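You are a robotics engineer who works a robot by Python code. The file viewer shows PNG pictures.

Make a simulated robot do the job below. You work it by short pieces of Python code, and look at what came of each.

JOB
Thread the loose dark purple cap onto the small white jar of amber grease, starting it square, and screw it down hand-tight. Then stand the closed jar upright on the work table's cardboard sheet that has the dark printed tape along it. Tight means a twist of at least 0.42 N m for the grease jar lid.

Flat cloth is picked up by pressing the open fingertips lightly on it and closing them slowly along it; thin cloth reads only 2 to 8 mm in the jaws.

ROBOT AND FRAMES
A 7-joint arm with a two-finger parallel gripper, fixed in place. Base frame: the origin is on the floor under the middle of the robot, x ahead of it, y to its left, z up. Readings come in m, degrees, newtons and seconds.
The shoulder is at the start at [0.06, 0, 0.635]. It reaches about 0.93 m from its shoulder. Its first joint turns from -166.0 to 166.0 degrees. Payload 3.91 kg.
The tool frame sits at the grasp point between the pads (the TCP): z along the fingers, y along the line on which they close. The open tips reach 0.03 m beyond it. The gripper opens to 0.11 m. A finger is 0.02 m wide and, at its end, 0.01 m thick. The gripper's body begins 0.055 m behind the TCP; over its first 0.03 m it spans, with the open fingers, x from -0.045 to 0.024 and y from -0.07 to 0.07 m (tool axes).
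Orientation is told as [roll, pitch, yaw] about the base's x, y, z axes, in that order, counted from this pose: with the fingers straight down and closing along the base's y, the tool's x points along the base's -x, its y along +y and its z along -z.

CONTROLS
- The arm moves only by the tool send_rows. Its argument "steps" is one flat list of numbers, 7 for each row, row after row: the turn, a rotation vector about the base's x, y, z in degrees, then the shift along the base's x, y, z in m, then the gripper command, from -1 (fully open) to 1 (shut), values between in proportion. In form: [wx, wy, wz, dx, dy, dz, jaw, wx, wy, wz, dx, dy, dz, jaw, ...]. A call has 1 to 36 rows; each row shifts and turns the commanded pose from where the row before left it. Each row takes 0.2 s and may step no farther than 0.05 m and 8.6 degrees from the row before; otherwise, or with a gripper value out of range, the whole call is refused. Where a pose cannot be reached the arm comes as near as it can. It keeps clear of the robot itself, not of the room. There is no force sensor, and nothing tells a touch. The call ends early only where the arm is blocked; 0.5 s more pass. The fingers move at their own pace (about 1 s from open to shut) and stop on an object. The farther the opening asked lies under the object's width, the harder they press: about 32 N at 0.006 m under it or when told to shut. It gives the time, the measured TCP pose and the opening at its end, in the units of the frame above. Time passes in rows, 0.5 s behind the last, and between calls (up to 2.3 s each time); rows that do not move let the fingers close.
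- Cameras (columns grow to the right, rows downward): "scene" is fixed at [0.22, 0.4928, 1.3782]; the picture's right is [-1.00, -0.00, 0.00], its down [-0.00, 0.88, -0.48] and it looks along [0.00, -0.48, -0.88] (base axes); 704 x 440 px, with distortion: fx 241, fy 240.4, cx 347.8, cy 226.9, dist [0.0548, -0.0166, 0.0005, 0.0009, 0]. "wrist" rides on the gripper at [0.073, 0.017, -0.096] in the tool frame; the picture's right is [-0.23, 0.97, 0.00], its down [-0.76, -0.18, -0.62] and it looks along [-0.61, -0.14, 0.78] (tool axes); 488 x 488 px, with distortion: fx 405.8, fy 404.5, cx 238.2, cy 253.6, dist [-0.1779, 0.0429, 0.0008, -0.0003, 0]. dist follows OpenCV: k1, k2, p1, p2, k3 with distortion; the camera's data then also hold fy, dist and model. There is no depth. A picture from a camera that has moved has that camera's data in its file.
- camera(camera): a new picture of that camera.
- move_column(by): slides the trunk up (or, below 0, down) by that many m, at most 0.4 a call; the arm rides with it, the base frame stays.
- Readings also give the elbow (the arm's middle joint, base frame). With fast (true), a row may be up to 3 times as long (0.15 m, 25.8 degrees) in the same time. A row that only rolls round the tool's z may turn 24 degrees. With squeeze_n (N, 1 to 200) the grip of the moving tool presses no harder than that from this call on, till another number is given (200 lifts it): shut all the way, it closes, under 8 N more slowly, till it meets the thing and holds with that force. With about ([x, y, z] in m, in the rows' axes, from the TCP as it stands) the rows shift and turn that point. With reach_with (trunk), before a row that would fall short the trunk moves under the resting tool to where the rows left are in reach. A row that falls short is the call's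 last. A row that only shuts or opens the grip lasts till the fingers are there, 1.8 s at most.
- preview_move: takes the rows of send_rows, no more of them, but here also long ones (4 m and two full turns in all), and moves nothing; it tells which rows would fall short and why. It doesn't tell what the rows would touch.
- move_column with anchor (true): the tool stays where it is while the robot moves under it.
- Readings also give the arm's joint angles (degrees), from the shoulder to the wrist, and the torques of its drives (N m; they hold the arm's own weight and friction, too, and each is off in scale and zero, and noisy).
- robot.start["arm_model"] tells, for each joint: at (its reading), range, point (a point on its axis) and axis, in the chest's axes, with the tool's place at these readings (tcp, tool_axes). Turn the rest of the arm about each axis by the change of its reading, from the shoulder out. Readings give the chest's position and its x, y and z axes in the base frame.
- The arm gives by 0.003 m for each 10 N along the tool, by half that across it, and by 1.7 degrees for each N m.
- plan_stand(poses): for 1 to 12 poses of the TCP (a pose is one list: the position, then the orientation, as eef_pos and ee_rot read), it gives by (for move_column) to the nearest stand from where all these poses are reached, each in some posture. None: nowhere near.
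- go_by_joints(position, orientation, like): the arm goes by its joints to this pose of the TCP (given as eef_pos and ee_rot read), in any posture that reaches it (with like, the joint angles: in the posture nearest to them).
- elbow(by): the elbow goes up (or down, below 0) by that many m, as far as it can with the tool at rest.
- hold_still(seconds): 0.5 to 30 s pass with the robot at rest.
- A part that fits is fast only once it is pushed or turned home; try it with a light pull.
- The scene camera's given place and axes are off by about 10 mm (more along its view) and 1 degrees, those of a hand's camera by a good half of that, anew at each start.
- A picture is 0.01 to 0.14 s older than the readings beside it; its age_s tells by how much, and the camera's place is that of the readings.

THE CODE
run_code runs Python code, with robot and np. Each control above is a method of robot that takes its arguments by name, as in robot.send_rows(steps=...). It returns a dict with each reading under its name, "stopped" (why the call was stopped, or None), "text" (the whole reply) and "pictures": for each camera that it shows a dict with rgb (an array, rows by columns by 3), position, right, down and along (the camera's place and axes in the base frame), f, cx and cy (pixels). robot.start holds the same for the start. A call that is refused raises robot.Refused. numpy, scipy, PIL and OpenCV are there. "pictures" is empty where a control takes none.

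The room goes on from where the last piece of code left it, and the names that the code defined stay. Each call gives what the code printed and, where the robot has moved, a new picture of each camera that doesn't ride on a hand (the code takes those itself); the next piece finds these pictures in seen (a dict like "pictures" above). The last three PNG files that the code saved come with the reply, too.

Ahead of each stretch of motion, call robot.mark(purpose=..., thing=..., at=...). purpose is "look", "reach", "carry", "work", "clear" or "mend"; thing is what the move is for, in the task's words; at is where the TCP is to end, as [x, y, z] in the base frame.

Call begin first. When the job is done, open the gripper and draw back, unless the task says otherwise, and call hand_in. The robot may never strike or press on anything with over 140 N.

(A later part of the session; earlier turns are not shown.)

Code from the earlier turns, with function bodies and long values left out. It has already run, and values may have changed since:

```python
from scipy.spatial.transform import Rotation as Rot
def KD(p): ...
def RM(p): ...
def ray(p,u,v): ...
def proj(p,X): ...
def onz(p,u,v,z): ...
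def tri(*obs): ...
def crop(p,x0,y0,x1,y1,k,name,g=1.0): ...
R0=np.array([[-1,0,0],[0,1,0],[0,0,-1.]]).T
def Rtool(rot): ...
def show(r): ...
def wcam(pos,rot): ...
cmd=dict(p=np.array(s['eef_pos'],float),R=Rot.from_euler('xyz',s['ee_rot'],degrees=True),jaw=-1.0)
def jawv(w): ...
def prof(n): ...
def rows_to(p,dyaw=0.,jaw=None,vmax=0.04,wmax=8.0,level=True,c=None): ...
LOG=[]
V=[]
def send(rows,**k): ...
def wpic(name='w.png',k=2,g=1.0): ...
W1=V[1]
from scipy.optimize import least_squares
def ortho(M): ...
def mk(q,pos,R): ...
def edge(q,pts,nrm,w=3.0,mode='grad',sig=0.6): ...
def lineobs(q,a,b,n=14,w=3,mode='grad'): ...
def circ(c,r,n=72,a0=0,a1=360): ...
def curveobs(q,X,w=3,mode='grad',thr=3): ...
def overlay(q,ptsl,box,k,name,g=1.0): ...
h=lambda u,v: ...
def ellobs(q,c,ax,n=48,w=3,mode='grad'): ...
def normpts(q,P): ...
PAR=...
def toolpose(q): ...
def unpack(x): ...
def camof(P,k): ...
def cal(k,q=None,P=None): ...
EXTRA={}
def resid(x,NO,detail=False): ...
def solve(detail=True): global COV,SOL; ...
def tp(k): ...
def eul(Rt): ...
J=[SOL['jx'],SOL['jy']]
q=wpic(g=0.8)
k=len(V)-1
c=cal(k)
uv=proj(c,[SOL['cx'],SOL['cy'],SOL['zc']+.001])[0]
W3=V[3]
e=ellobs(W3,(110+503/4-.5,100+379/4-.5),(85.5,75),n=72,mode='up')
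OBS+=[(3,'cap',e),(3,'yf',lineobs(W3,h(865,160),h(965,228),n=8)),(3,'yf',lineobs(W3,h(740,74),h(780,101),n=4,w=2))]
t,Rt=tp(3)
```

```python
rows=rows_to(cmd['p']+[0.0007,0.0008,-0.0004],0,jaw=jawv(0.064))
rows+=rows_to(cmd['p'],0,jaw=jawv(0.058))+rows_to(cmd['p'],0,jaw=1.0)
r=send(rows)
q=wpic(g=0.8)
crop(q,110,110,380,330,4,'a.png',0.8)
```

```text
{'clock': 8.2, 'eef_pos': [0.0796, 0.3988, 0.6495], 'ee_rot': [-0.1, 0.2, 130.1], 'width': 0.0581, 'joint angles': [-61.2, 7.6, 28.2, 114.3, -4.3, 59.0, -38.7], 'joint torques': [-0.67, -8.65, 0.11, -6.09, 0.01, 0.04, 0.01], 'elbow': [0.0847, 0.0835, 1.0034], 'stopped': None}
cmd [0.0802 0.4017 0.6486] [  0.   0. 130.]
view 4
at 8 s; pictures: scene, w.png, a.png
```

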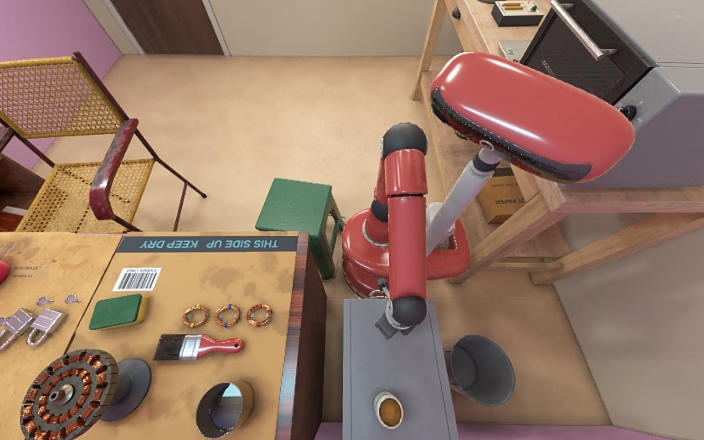

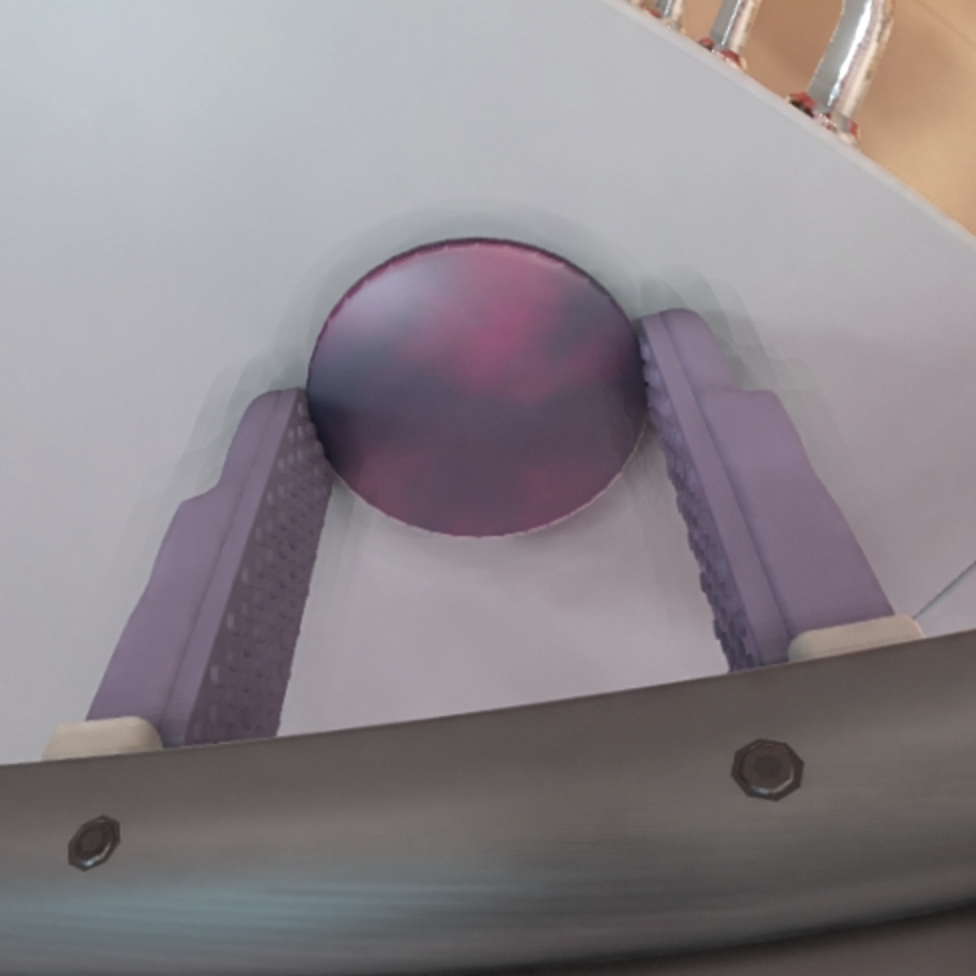

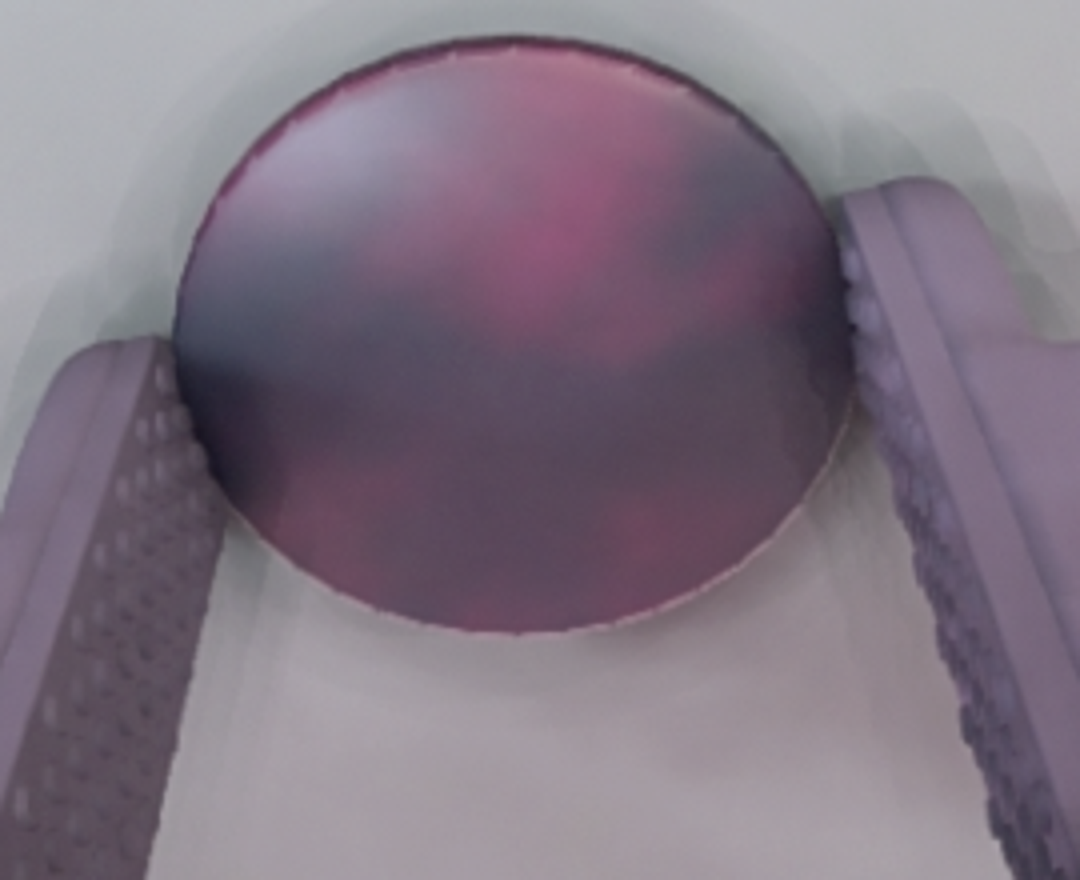

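```python
import copy
from scipy.interpolate import BPoly
def rows_curve(ctrl,dyaw,n,jaw=None,c=None,ys=0.0):
    c=c or cmd
    C=np.array([c['p']]+[np.array(x,float) for x in ctrl]); B=BPoly(C[:,None,:],[0,1])
    e=c['R'].as_euler('xyz',degrees=True); out=[];Rp=c['R'];pp=c['p'].copy(); j1=c['jaw'] if jaw is None else jaw
    for t in prof(n):
        ty=np.clip((t-ys)/(1-ys),0,1)
        Rn=Rot.from_euler('xyz',[e[0]*(1-t),e[1]*(1-t),e[2]+dyaw*ty],degrees=True); pn=B(t)
        out.append(list((Rn*Rp.inv()).as_rotvec(degrees=True))+list(pn-pp)+[c['jaw']+(j1-c['jaw'])*t]); Rp,pp=Rn,pn
    c['p'],c['R'],c['jaw']=pp,Rp,j1
    return out
print(LOG[-1]['text'])
for pos,yaw in [((0.108,0.57,0.82),235),((0.11,0.575,0.81),240),((0.11,0.58,0.83),240),((0.113,0.598,0.76),250)]:
    q_=wcam(pos,(0,0,yaw)); P=proj(q_,circ([SOL['jx'],SOL['jy'],SOL['jz']],.027)); print(pos,yaw,P.min(0).round(),P.max(0).round())
c=copy.deepcopy(cmd)
rows=rows_curve([[0.080,0.40,0.80],[0.10,0.50,0.84],[0.11,0.58,0.825]],108,17,c=c,ys=0.1)
print(np.abs(np.array(rows)).max(0))
rows+=rows_to([0.113,0.598,0.735],12,c=c)
print(robot.preview_move(steps=[float(x) for r_ in rows for x in r_]+[0,0,-160,0,0,0,1,0,0,-160,0,0,0,1])['text'])
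```

```text
clock: 8.2
eef_pos: [0.0796, 0.3988, 0.6495]
ee_rot: [-0.1, 0.2, 130.1]
width: 0.0581
joint angles: [-61.2, 7.6, 28.2, 114.3, -4.3, 59.0, -38.7]
joint torques: [-0.67, -8.65, 0.11, -6.09, 0.01, 0.04, 0.01]
elbow: [0.0847, 0.0835, 1.0034]
joints allow a turn about the tool's z of: [210.0, -190.0]
trunk travel left (down, up): [-0.19, 0.0]
chest position: [-0.001, 0.0026, 0.6341]
chest axes: [[1.0, 0.0, 0.0003], [0.0, 1.0, -0.0028], [-0.0003, 0.0028, 1.0]]
(0.108, 0.57, 0.82) 235 [150.  21.] [257. 127.]
(0.11, 0.575, 0.81) 240 [155.  32.] [266. 140.]
(0.11, 0.58, 0.83) 240 [169.  33.] [270. 133.]
(0.113, 0.598, 0.76) 250 [172. 105.] [305. 224.]
[0.         0.         7.5        0.00249205 0.0155966  0.02582131 1.        ]
every row is in reach
at 8 s; pictures: scene
```

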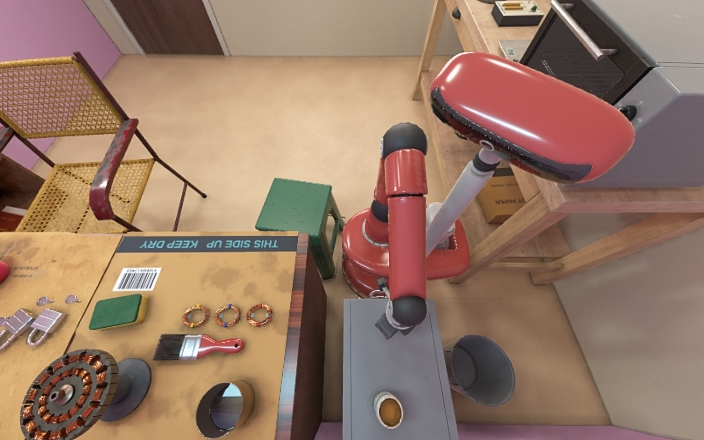

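```python
robot.mark(purpose='carry',thing='dark purple cap',at=[0.113,0.598,0.735])
r=send(rows_curve([[0.080,0.40,0.79],[0.10,0.50,0.835],[0.109,0.572,0.82]],108,17,ys=0.1))
print(r['text'])
q=wpic(g=0.8)
crop(q,130,0,350,280,4,'a.png',0.8)
```

```text
{'clock': 12.0, 'eef_pos': [0.1092, 0.5702, 0.8204], 'ee_rot': [-0.1, 0.0, -122.0], 'width': 0.0581, 'joint angles': [-68.0, 36.3, 39.2, 46.8, -22.6, 102.2, -141.8], 'joint torques': [-0.23, -19.46, 1.82, -6.27, -0.03, 0.03, 0.05], 'elbow': [0.1311, 0.2409, 0.9192], 'stopped': None}
cmd [0.109 0.572 0.82 ] [   0.    0. -122.]
clock: 12.0
eef_pos: [0.1092, 0.5702, 0.8204]
ee_rot: [-0.1, 0.0, -122.0]
width: 0.0581
joint angles: [-68.0, 36.3, 39.2, 46.8, -22.6, 102.2, -141.8]
joint torques: [-0.23, -19.46, 1.82, -6.27, -0.03, 0.03, 0.05]
elbow: [0.1311, 0.2409, 0.9192]
joints allow a turn about the tool's z of: [330.0, -30.0]
trunk travel left (down, up): [-0.19, 0.0]
chest position: [0.0001, 0.0029, 0.6339]
chest axes: [[1.0, 0.0, -0.0002], [0.0, 1.0, -0.0046], [0.0002, 0.0046, 1.0]]
view 5
at 12 s; pictures: scene, w.png, a.png
```

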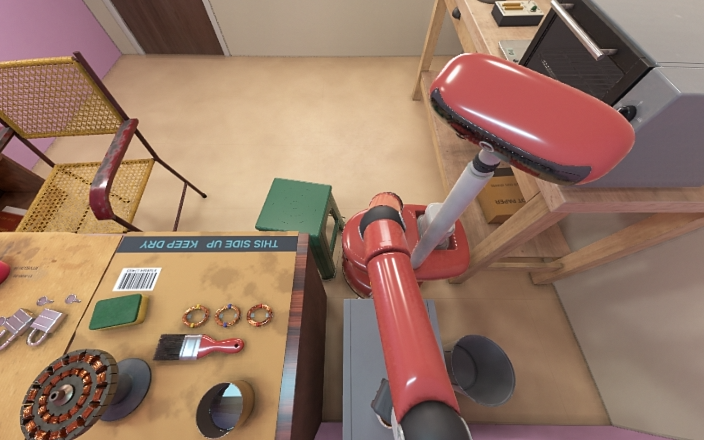

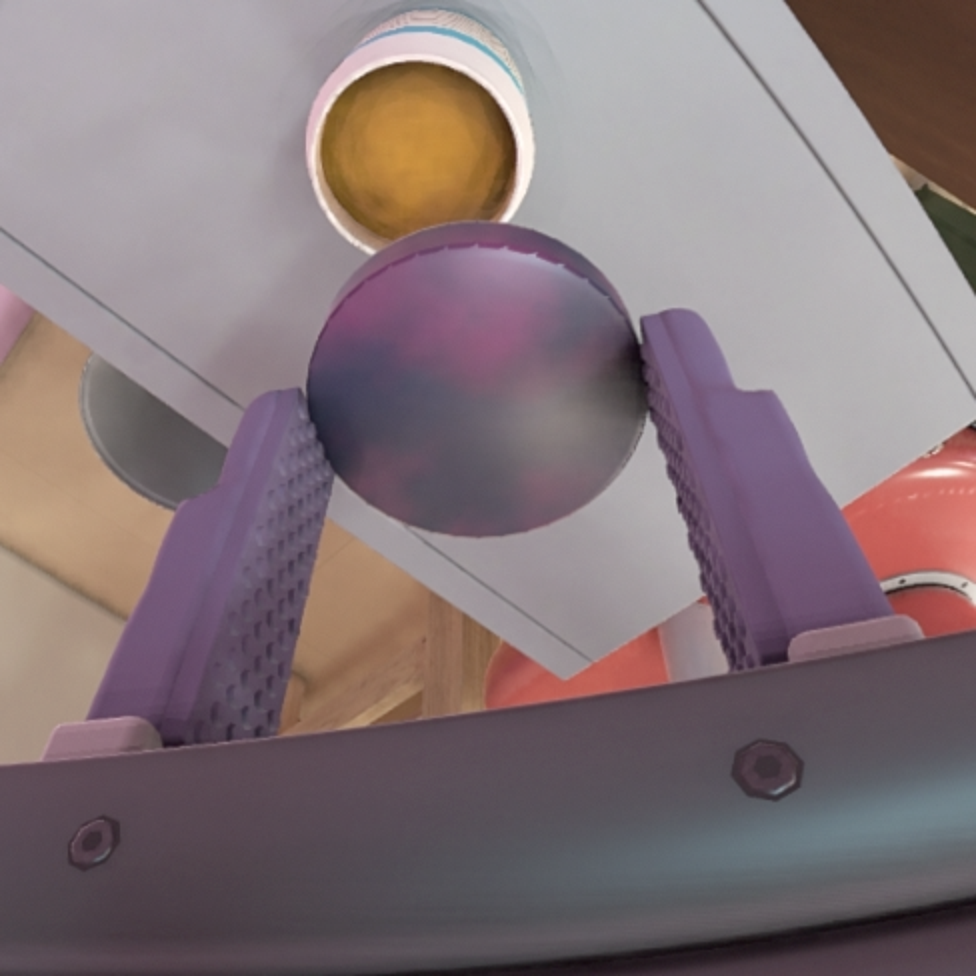

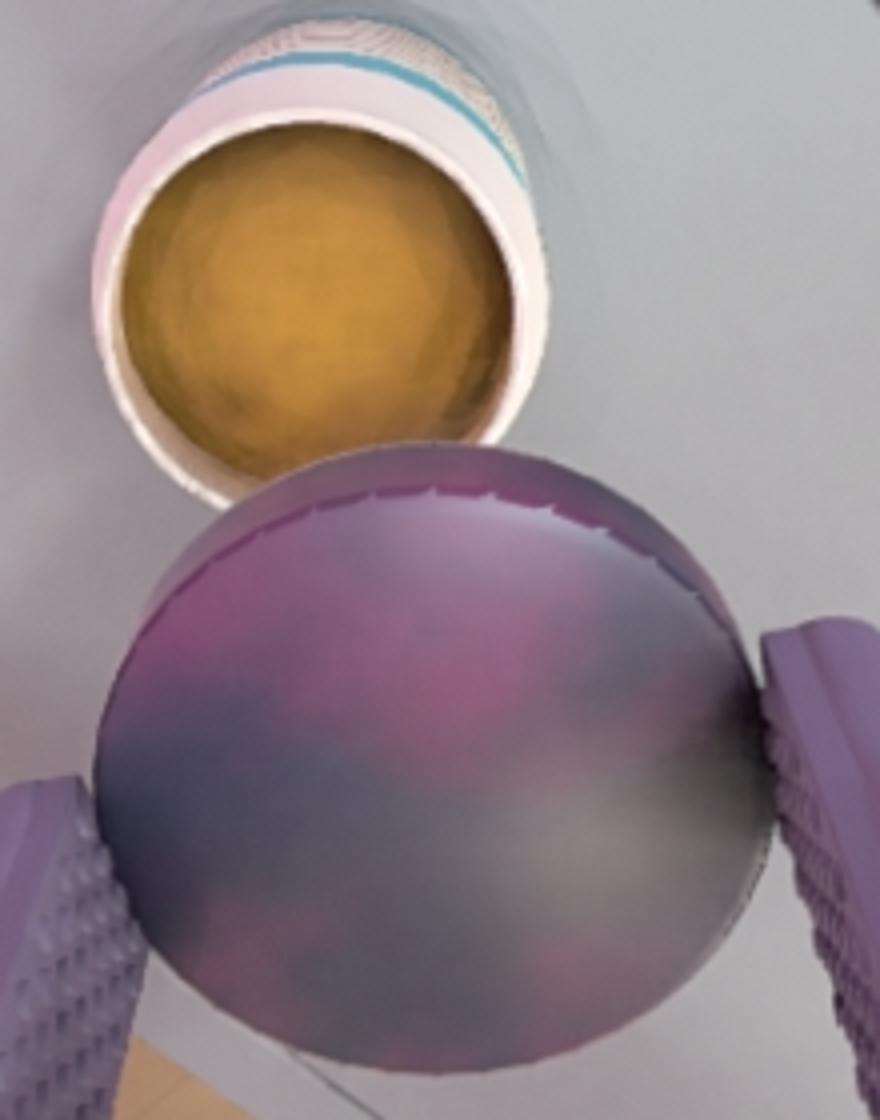

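```python
W5=V[5]; c=cal(5); J=[SOL['jx'],SOL['jy']]
X=circ(J+[SOL['jz']],SOL['jr'],72); P=proj(c,X)
# inner edge of the rim on the camera's side, where it lies against the grease
e_in=ellobs(W5,(130+317/4-.5,312/4-.5),(49,47),n=72,w=3,mode='up'); e_in=e_in[e_in[:,1]<72]
m=(P[:,1]>80)&(P[:,1]<108)|((P[:,0]<180)&(P[:,1]>80)&(P[:,1]<122))
e_b=curveobs(c,X,2.5,'bright'); e_b=e_b[(e_b[:,0]<180)&(e_b[:,1]>85)&(e_b[:,1]<122)|(e_b[:,1]<50)]
PAR['jri']=(.026,.003); PAR['jrb']=(.0303,.003); PAR['jzb']=(.693,.02)
def ex_rimin(P,at,f,k):
    X,t=at(P['jz']-0.0003); return (np.hypot(X[:,0]-P['jx'],X[:,1]-P['jy'])-P['jri'])/t*f
def ex_band(P,at,f,k):
    X,t=at(P['jzb']); return (np.hypot(X[:,0]-P['jx'],X[:,1]-P['jy'])-P['jrb'])/t*f
EXTRA.update(rimin=ex_rimin,band=ex_band)
b1=curveobs(cal(1),circ(J+[.693],.0303,24,185,325),3)
b5=curveobs(c,circ(J+[.693],.0303,16,10,90),2)
new=[(5,'rimin',e_in),(5,'rim',e_b),(5,'gp',lineobs(W5,h(706,10),h(968,385),mode='dark')),(5,'xp',lineobs(W5,h(790,10),h(880,140))),(5,'gm',lineobs(W5,h(8,236),h(235,402),mode='dark')),(5,'gm',lineobs(W5,h(420,535),h(585,657),mode='dark')),(5,'xm',lineobs(W5,h(350,533),h(555,672))),(5,'yf',lineobs(W5,h(575,672),h(690,606),n=8)),(5,'yf',lineobs(W5,h(850,504),h(920,460),n=8))]
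overlay(W5,[o[2] for o in new],(0,0,488,488),2,'a.png')
overlay(W5,[P,e_in,e_b,b5],(140,0,280,140),7,'b.png')
overlay(W1,[b1],(270,215,380,345),8,'c.png')
```

```text
at 12 s; pictures: a.png, b.png, c.png
```

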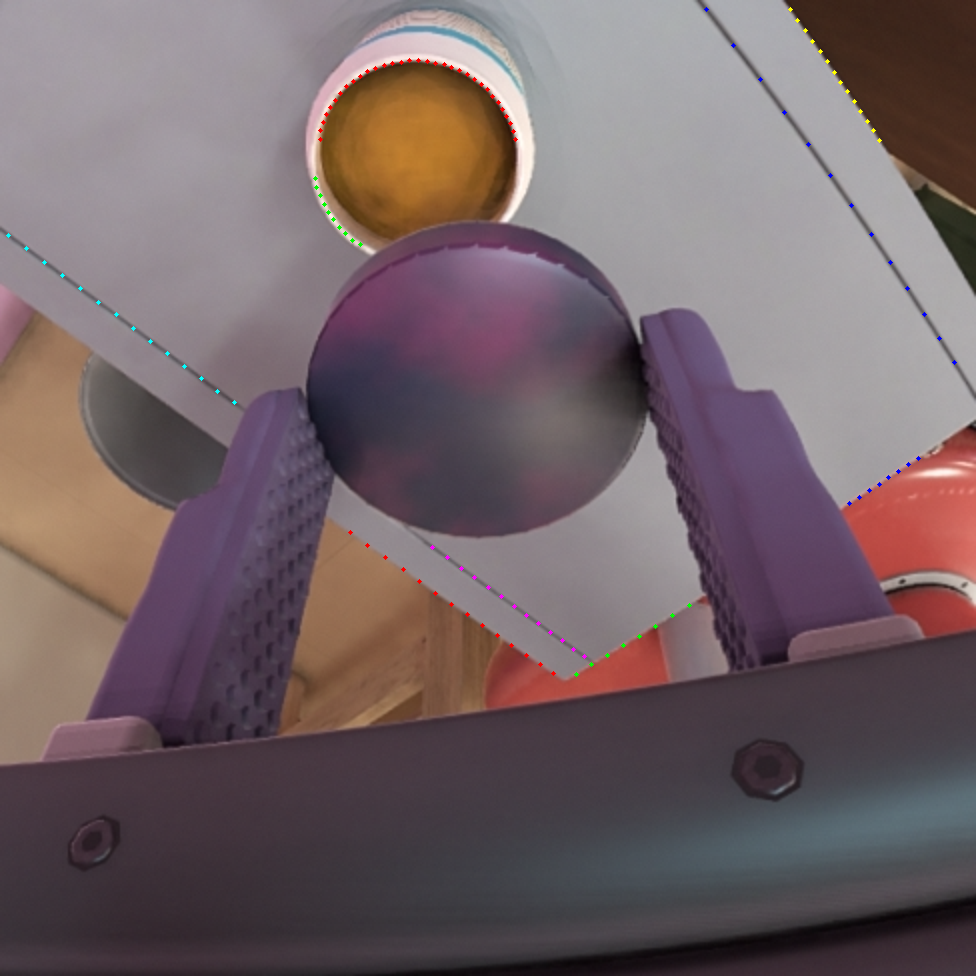

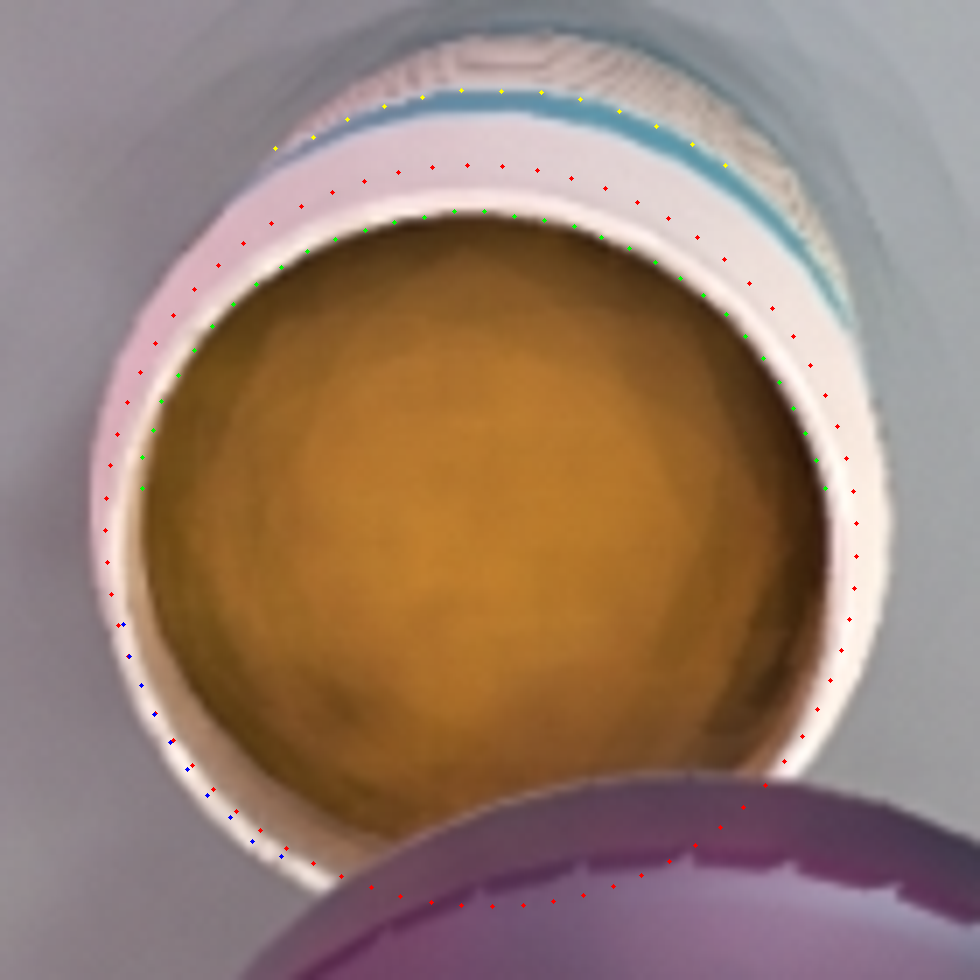

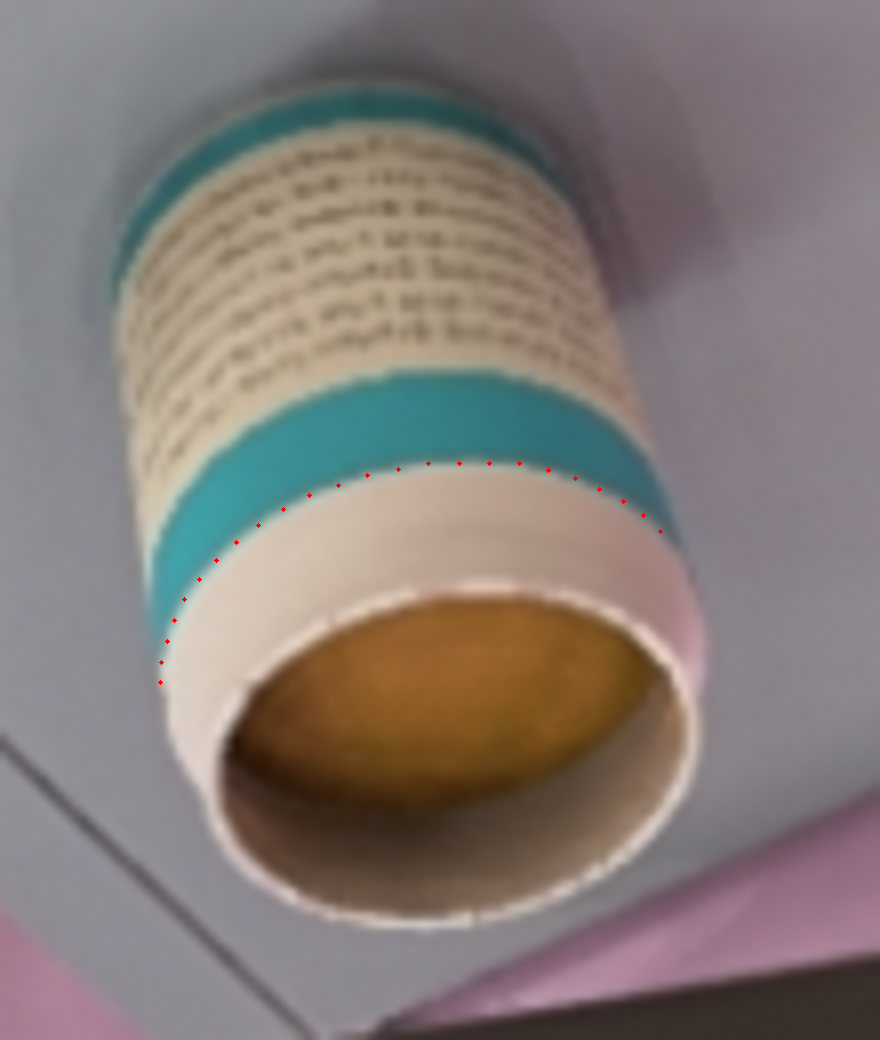

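```python
new[0]=(5,'rimin',e_in[e_in[:,1]<60])
e_in2=ellobs(W5,(140+478/7-.5,560/7-.5),(50.7,49),n=72,w=2,mode='up'); e_in2=e_in2[(e_in2[:,0]<182)&(e_in2[:,1]>82)&(e_in2[:,1]<122)]
OBS+=new+[(5,'rimin',e_in2),(1,'band',b1)]
solve(True)
c=cal(5); J=[SOL['jx'],SOL['jy']]
b5=curveobs(c,circ(J+[SOL['jzb']],SOL['jrb'],16,10,90),1.5)
overlay(W5,[proj(c,circ(J+[SOL['jz']],SOL['jri'],72)),proj(c,circ(J+[SOL['jzb']],SOL['jrb'],72)),b5,e_in2],(140,0,280,140),7,'b.png')
# cap in hand
def fitcyl(q,pts,x0,fixr=None):
    ct=cal('t',q); n=normpts(q,pts)@RM(ct).T; o=ct['position']
    def res(x):
        es=[]
        for z in np.linspace(x[2],x[3],8):
            t=(z-o[2])/n[:,2]; X=o+n*t[:,None]; es.append((np.hypot(X[:,0]-x[0],X[:,1]-x[1])-(fixr or SOL['cr']))/t*405)
        return np.min(es,0)
    f=least_squares(res,x0,loss='soft_l1',f_scale=.4,x_scale=.001); return f.x,np.std(f.fun)
def capfit(q,x0=(0,0,.027,.04),name='a.png'):
    ct=cal('t',q)
    a=curveobs(ct,circ([x0[0],x0[1],x0[3]],SOL['cr'],30,-55,55),4); b=curveobs(ct,circ([x0[0],x0[1],x0[2]],SOL['cr'],40,115,245),3)
    x,sd=fitcyl(q,np.r_[a,b],x0); print('cap in tool',x.round(4),round(sd,2))
    overlay(q,[a,b,proj(ct,circ([x[0],x[1],x[2]],SOL['cr']))],(130,80,350,290),4,name,.8); return x
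CAP=capfit(W5)
```

```text
0 yf 12 0.03 0.19
0 xp 14 -0.06 0.14
0 gp 14 -0.09 0.12
0 gm 13 -0.11 0.04
0 xm 14 0.23 0.09
1 yf 14 0.02 0.22
1 xp 14 -0.01 0.14
1 gp 14 0.05 0.07
1 gm 14 0.01 0.05
1 xm 14 -0.51 0.56
1 yb 9 -0.01 0.92
s yf 13 0.06 0.82
s xp 14 -0.19 0.13
s xm 14 0.02 0.19
s gp 14 0.02 0.13
s gm 14 -0.0 0.18
0 cap 48 0.09 0.18
1 cap 48 0.06 0.19
s cap 24 0.09 0.14
1 rim 48 0.28 0.31
0 rim 5 -0.08 0.42
s rim 20 0.19 0.22
2 cap 72 -0.01 0.19
2 yf 14 -0.01 0.28
2 yf 8 0.02 0.43
2 gm 8 0.05 0.15
2 gm 5 -0.03 0.1
3 cap 72 -0.08 0.21
3 yf 8 0.11 0.25
3 yf 4 -0.11 0.16
5 rimin 27 -0.16 0.2
5 rim 10 -0.44 0.19
5 gp 13 0.04 0.13
5 xp 14 0.1 0.08
5 gm 14 -0.01 0.12
5 gm 13 0.01 0.06
5 xm 14 -0.15 0.27
5 yf 8 0.09 0.15
5 yf 8 0.05 0.11
5 rimin 11 0.17 0.07
1 band 24 -0.02 0.13
tips [-0.4  0.  -0.2  0.2 -0.8  0.1 -1.2  0.5]
cost 78.3 {'zc': (0.6191, 0.0009), 'th': (0.0037, 0.0029), 'xp': (0.2206, 0.0004), 'xm': (-0.0589, 0.0003), 'gp': (0.199, 0.0004), 'gm': (-0.0375, 0.0003), 'yf': (0.3332, 0.0004), 'yb': (0.7333, 0.0007), 'cx': (0.0811, 0.0003), 'cy': (0.4014, 0.0003), 'cr': (0.0301, 0.0001), 'ch': (0.0025, 0.0003), 'jx': (0.1122, 0.0005), 'jy': (0.5966, 0.0004), 'jz': (0.7079, 0.0008), 'jr': (0.0264, 0.0001), 'gap': (0.0009, 0.0004), 'tipz': (-0.0, 0.0005), 'jri': (0.0255, 0.0001), 'jrb': (0.0302, 0.0003), 'jzb': (0.6929, 0.0009)}
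dw [ 0.0003 -0.0004  0.0019  0.0027 -0.0036 -0.0062] [0.0004 0.0005 0.0009 0.0011 0.0011 0.0029] ds [-0.0172  0.0017  0.0111  0.0044 -0.0039  0.0014]
[[-0.0003  0.      0.0003  0.0004  0.0002 -0.0002]
 [ 0.0004  0.0006 -0.0007  0.0002 -0.0011  0.0008]
 [ 0.0002 -0.0009  0.0001 -0.0007  0.0008 -0.0005]
 [-0.0003  0.0002  0.0003  0.0003  0.0003 -0.0002]
 [-0.     -0.     -0.      0.      0.      0.    ]
 [ 0.0001  0.     -0.0001  0.0008 -0.0001  0.0004]]
cap in tool [-0.0007  0.0001  0.028   0.0393] 0.5
at 12 s; pictures: b.png, a.png
```

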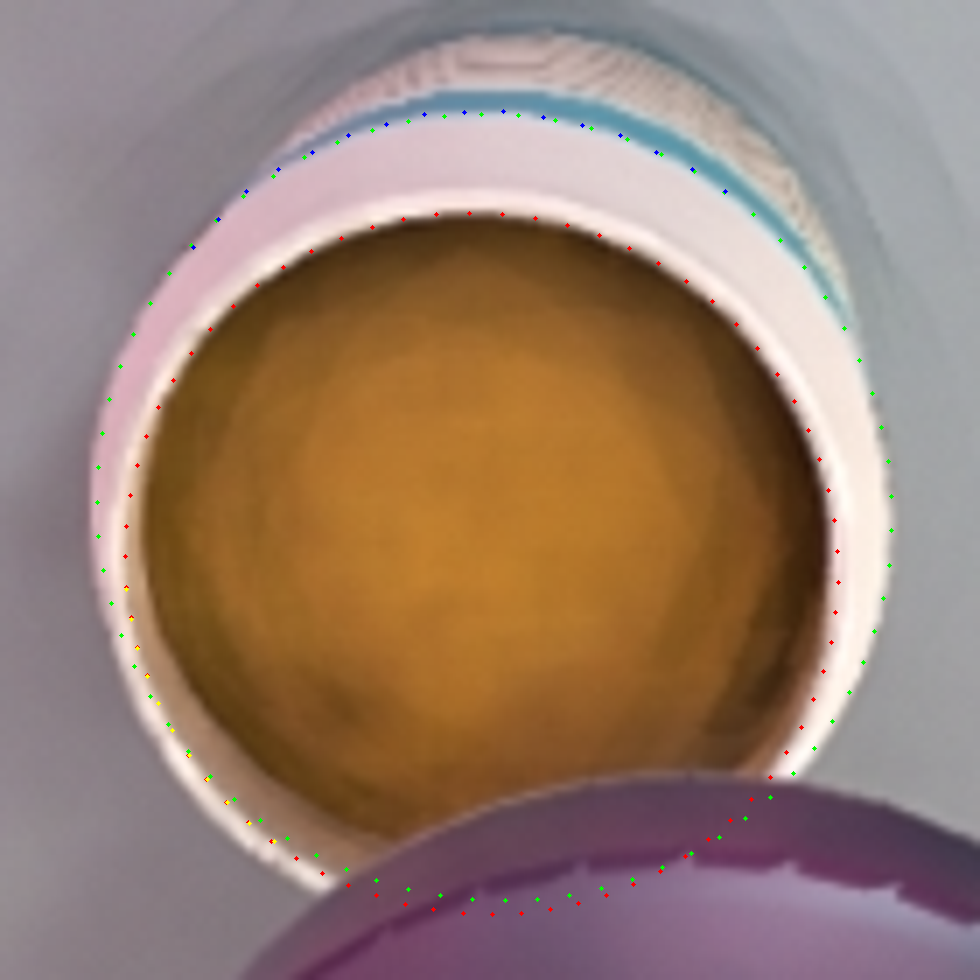

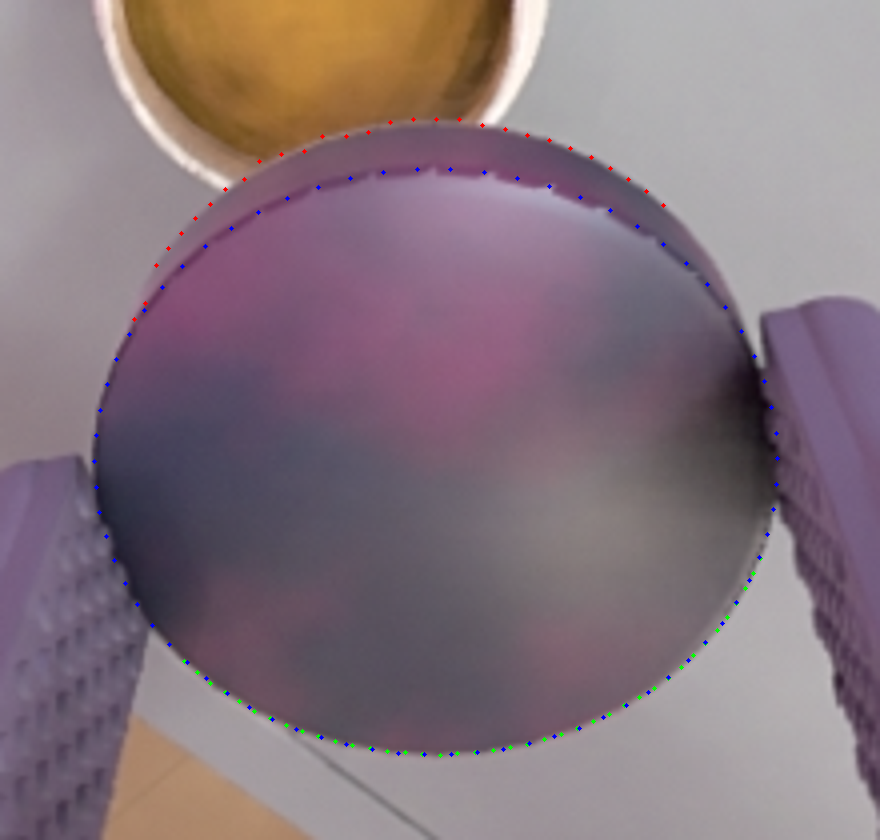

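```python
OBS+=[(5,'band',b5)]; solve(False)
t,Rt=tp(5); off=t-cmd['p']; print(t.round(4),eul(Rt).round(2),off.round(4))
J=np.array([SOL['jx'],SOL['jy']])
Rn=Rtool([0,0,258]); tgt=np.r_[J,0.754]-Rn@np.array([CAP[0],CAP[1],0])-off
print(tgt)
robot.mark(purpose='carry',thing='dark purple cap',at=[float(J[0]),float(J[1]),0.74])
r=send(rows_curve([[tgt[0],tgt[1],0.80],tgt],20,6))
print(r['text'])
q=wpic(g=0.8)
c=cal(len(V)-1); t,Rt=toolpose(q); print(t.round(4),eul(Rt).round(2))
overlay(q,[proj(c,circ(list(J)+[SOL['jz']],SOL['jri'],36,10,130)),proj(c,circ(list(J)+[SOL['jzb']],SOL['jrb'],36,10,130))],(130,30,350,290),4,'a.png',.8)
```

```text
cost 80.0 {'zc': (0.6191, 0.0009), 'th': (0.0037, 0.0029), 'xp': (0.2206, 0.0004), 'xm': (-0.0589, 0.0003), 'gp': (0.199, 0.0004), 'gm': (-0.0375, 0.0003), 'yf': (0.3332, 0.0004), 'yb': (0.7333, 0.0007), 'cx': (0.0811, 0.0003), 'cy': (0.4014, 0.0003), 'cr': (0.0301, 0.0001), 'ch': (0.0025, 0.0003), 'jx': (0.1122, 0.0005), 'jy': (0.5966, 0.0004), 'jz': (0.7079, 0.0008), 'jr': (0.0264, 0.0001), 'gap': (0.0009, 0.0004), 'tipz': (-0.0, 0.0005), 'jri': (0.0255, 0.0001), 'jrb': (0.0303, 0.0001), 'jzb': (0.6929, 0.0009)}
dw [ 0.0003 -0.0004  0.0019  0.0026 -0.0036 -0.0062] [0.0004 0.0005 0.0009 0.0011 0.0011 0.0029] ds [-0.0172  0.0019  0.0111  0.0043 -0.0039  0.0014]
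[[-0.0003  0.      0.0004  0.0004  0.0002 -0.0002]
 [ 0.0004  0.0006 -0.0007  0.0003 -0.0011  0.0008]
 [ 0.0001 -0.0009  0.0001 -0.0007  0.0008 -0.0005]
 [-0.0003  0.0002  0.0003  0.0003  0.0003 -0.0002]
 [-0.     -0.      0.     -0.     -0.      0.    ]
 [ 0.0001  0.     -0.0001  0.0008 -0.      0.0004]]
[0.1093 0.5725 0.8201] [   0.08    0.02 -121.92] [0.0003 0.0005 0.0001]
[0.11203121 0.59686154 0.75389379]
{'clock': 13.7, 'eef_pos': [0.1122, 0.5957, 0.7546], 'ee_rot': [0.2, 0.1, -102.0], 'width': 0.0581, 'joint angles': [-65.8, 40.2, 42.1, 53.1, -25.9, 94.1, -159.7], 'joint torques': [0.14, -19.71, 3.57, -6.6, -0.07, 0.11, -0.03], 'elbow': [0.142, 0.2542, 0.9004], 'stopped': None}
cmd [0.112  0.5969 0.7539] [   0.    0. -102.]
clock: 13.7
eef_pos: [0.1122, 0.5957, 0.7546]
ee_rot: [0.2, 0.1, -102.0]
width: 0.0581
joint angles: [-65.8, 40.2, 42.1, 53.1, -25.9, 94.1, -159.7]
joint torques: [0.14, -19.71, 3.57, -6.6, -0.07, 0.11, -0.03]
elbow: [0.142, 0.2542, 0.9004]
joints allow a turn about the tool's z of: [360.0, -20.0]
trunk travel left (down, up): [-0.19, 0.0]
chest position: [0.0001, 0.0029, 0.6339]
chest axes: [[1.0, 0.0, -0.0002], [0.0, 1.0, -0.0046], [0.0002, 0.0046, 1.0]]
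view 6
[0.1127 0.5982 0.7548] [   0.02   -0.   -101.95]
at 14 s; pictures: scene, w.png, a.png
```

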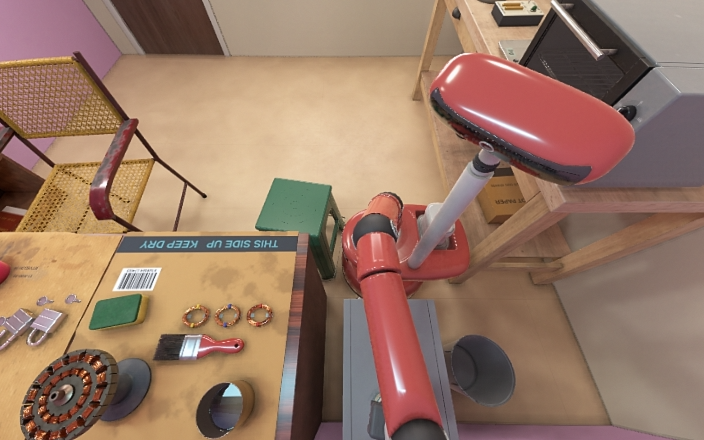

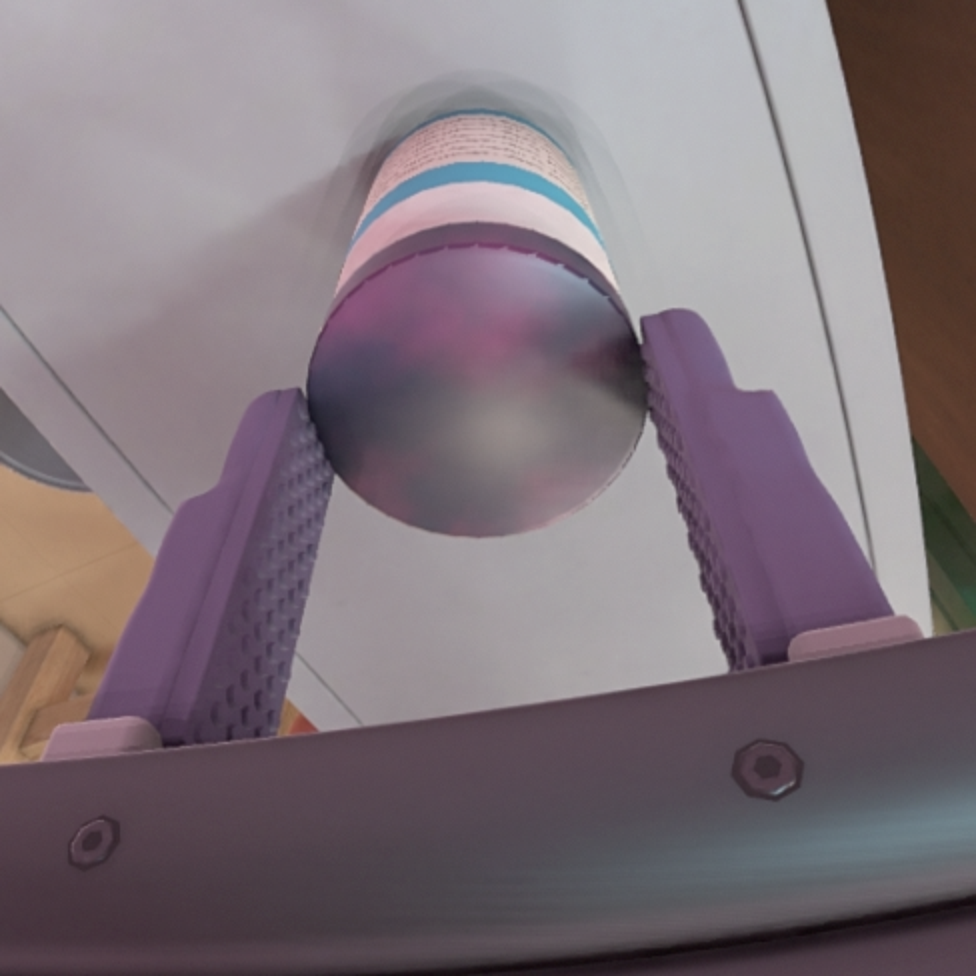

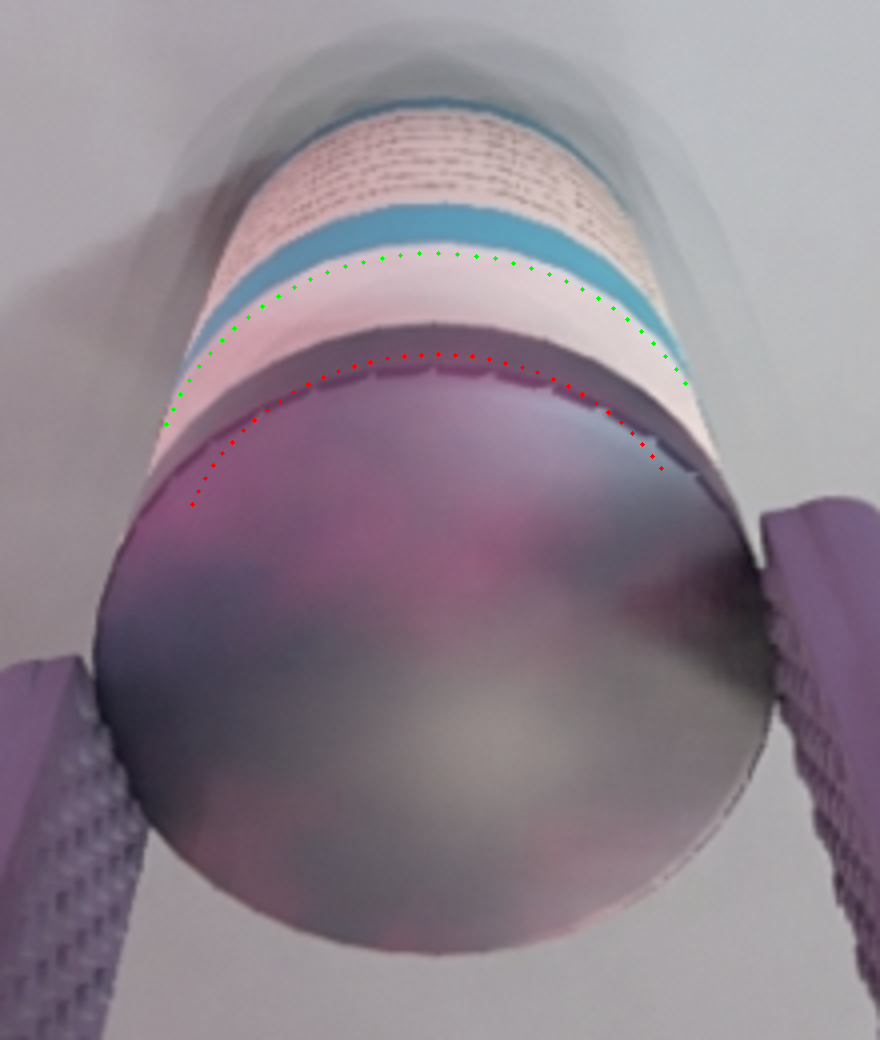

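```python
W6=V[6]; c=cal(6)
b6=curveobs(c,circ(list(J+[0.0003,0.001])+[SOL['jzb']],SOL['jrb'],30,10,130),3)
OBS+=[(6,'band',b6),(6,'gp',lineobs(W6,h(745,10),h(871,545),mode='dark')),(6,'xp',lineobs(W6,h(829,10),h(910,410))),(6,'gm',lineobs(W6,h(8,314),h(162,503),mode='dark')),(6,'gm',lineobs(W6,h(305,662),h(352,714),mode='dark',n=5))]
solve(False); J=np.array([SOL['jx'],SOL['jy']])
t,Rt=tp(6); CAP=capfit(W6)
print(t.round(4),eul(Rt).round(2),'cap centre',(t+Rt@[CAP[0],CAP[1],CAP[3]]).round(4),'jar',J.round(4))
c=cal(6)
overlay(W6,[b6,proj(c,circ(list(J)+[SOL['jzb']],SOL['jrb'],36,10,130))],(160,45,320,145),6,'b.png',1)
```

```text
cost 84.8 {'zc': (0.6188, 0.0008), 'th': (0.0045, 0.0026), 'xp': (0.2206, 0.0004), 'xm': (-0.059, 0.0003), 'gp': (0.1991, 0.0003), 'gm': (-0.0375, 0.0003), 'yf': (0.3335, 0.0004), 'yb': (0.7338, 0.0007), 'cx': (0.0811, 0.0003), 'cy': (0.4016, 0.0003), 'cr': (0.0301, 0.0001), 'ch': (0.0025, 0.0003), 'jx': (0.1122, 0.0004), 'jy': (0.597, 0.0003), 'jz': (0.7076, 0.0008), 'jr': (0.0264, 0.0001), 'gap': (0.0008, 0.0004), 'tipz': (-0.0, 0.0005), 'jri': (0.0255, 0.0001), 'jrb': (0.0303, 0.0001), 'jzb': (0.6926, 0.0008)}
dw [ 0.0001 -0.0007  0.0021  0.0018 -0.0035 -0.0071] [0.0004 0.0004 0.0009 0.0009 0.001  0.0026] ds [-0.0169  0.0023  0.011   0.0042 -0.0036  0.0022]
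[[-0.0004  0.      0.0004  0.0004  0.0003 -0.0001]
 [ 0.0004  0.0007 -0.0006  0.0004 -0.0014  0.0008]
 [ 0.0002 -0.0009  0.0001 -0.0005  0.0006 -0.0005]
 [-0.0002  0.0003  0.0003  0.0003  0.0003 -0.0002]
 [-0.     -0.     -0.     -0.      0.      0.    ]
 [ 0.0003  0.0004 -0.      0.0011  0.0009  0.0002]
 [-0.0002 -0.0005 -0.0002  0.0002 -0.0014  0.0001]]
cap in tool [-0.0007 -0.      0.028   0.0388] 0.77
[0.1125 0.5977 0.7546] [   0.1     0.03 -101.94] cap centre [0.1124 0.5971 0.7158] jar [0.1122 0.597 ]
at 14 s; pictures: a.png, b.png
```

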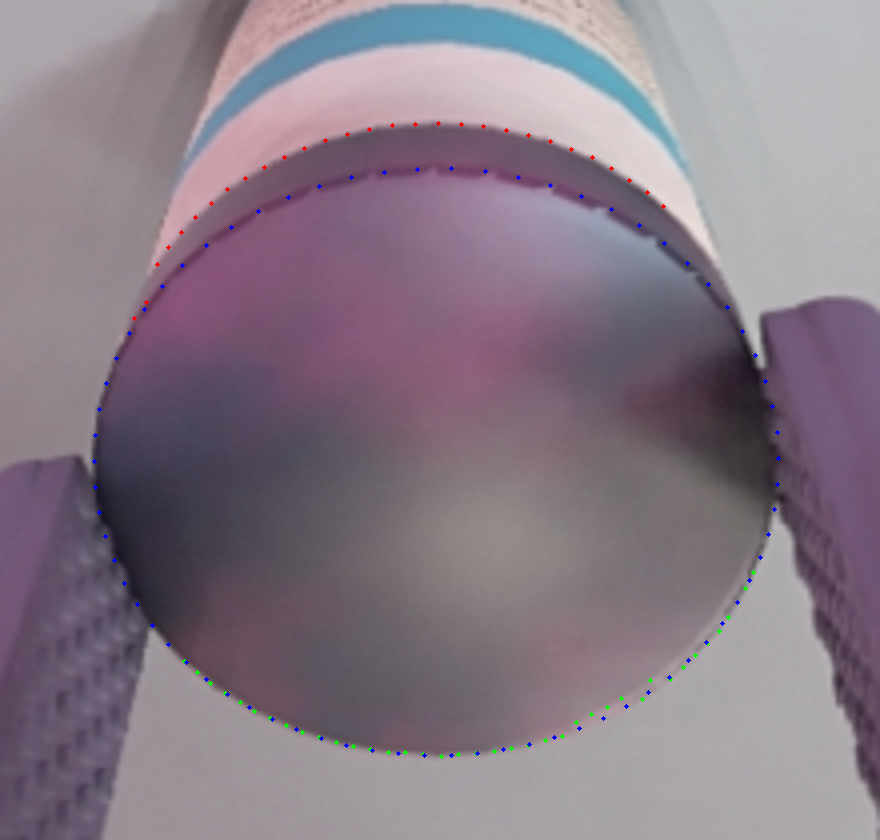

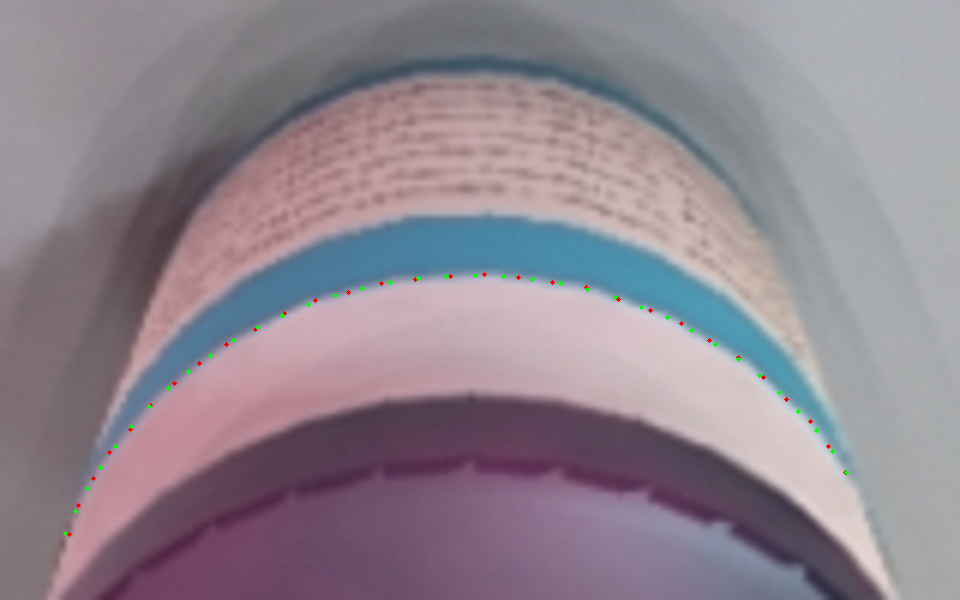

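```python
def look(name='a.png',box=(130,30,350,290)):
    q=wpic('w.png',g=0.9); t,Rt=toolpose(q); print('pic pose',t.round(4),eul(Rt).round(2))
    crop(q,*box,4,name,0.9); return q
r=send(rows_to(cmd['p']+[-0.0002,-0.0001,-0.014],0,vmax=0.004))
q=look()
```

```text
{'clock': 15.1, 'eef_pos': [0.1116, 0.5939, 0.7412], 'ee_rot': [0.2, 0.2, -102.0], 'width': 0.0581, 'joint angles': [-64.9, 40.0, 42.2, 56.1, -25.7, 91.5, -159.2], 'joint torques': [-0.45, -17.38, 2.18, -5.69, -0.14, -0.22, -0.09], 'elbow': [0.147, 0.2489, 0.9013], 'stopped': None}
cmd [0.1118 0.5968 0.7399] [   0.    0. -102.]
view 7
pic pose [0.112  0.5976 0.7408] [   0.08    0.06 -102.03]
at 15 s; pictures: scene, w.png, a.png
```

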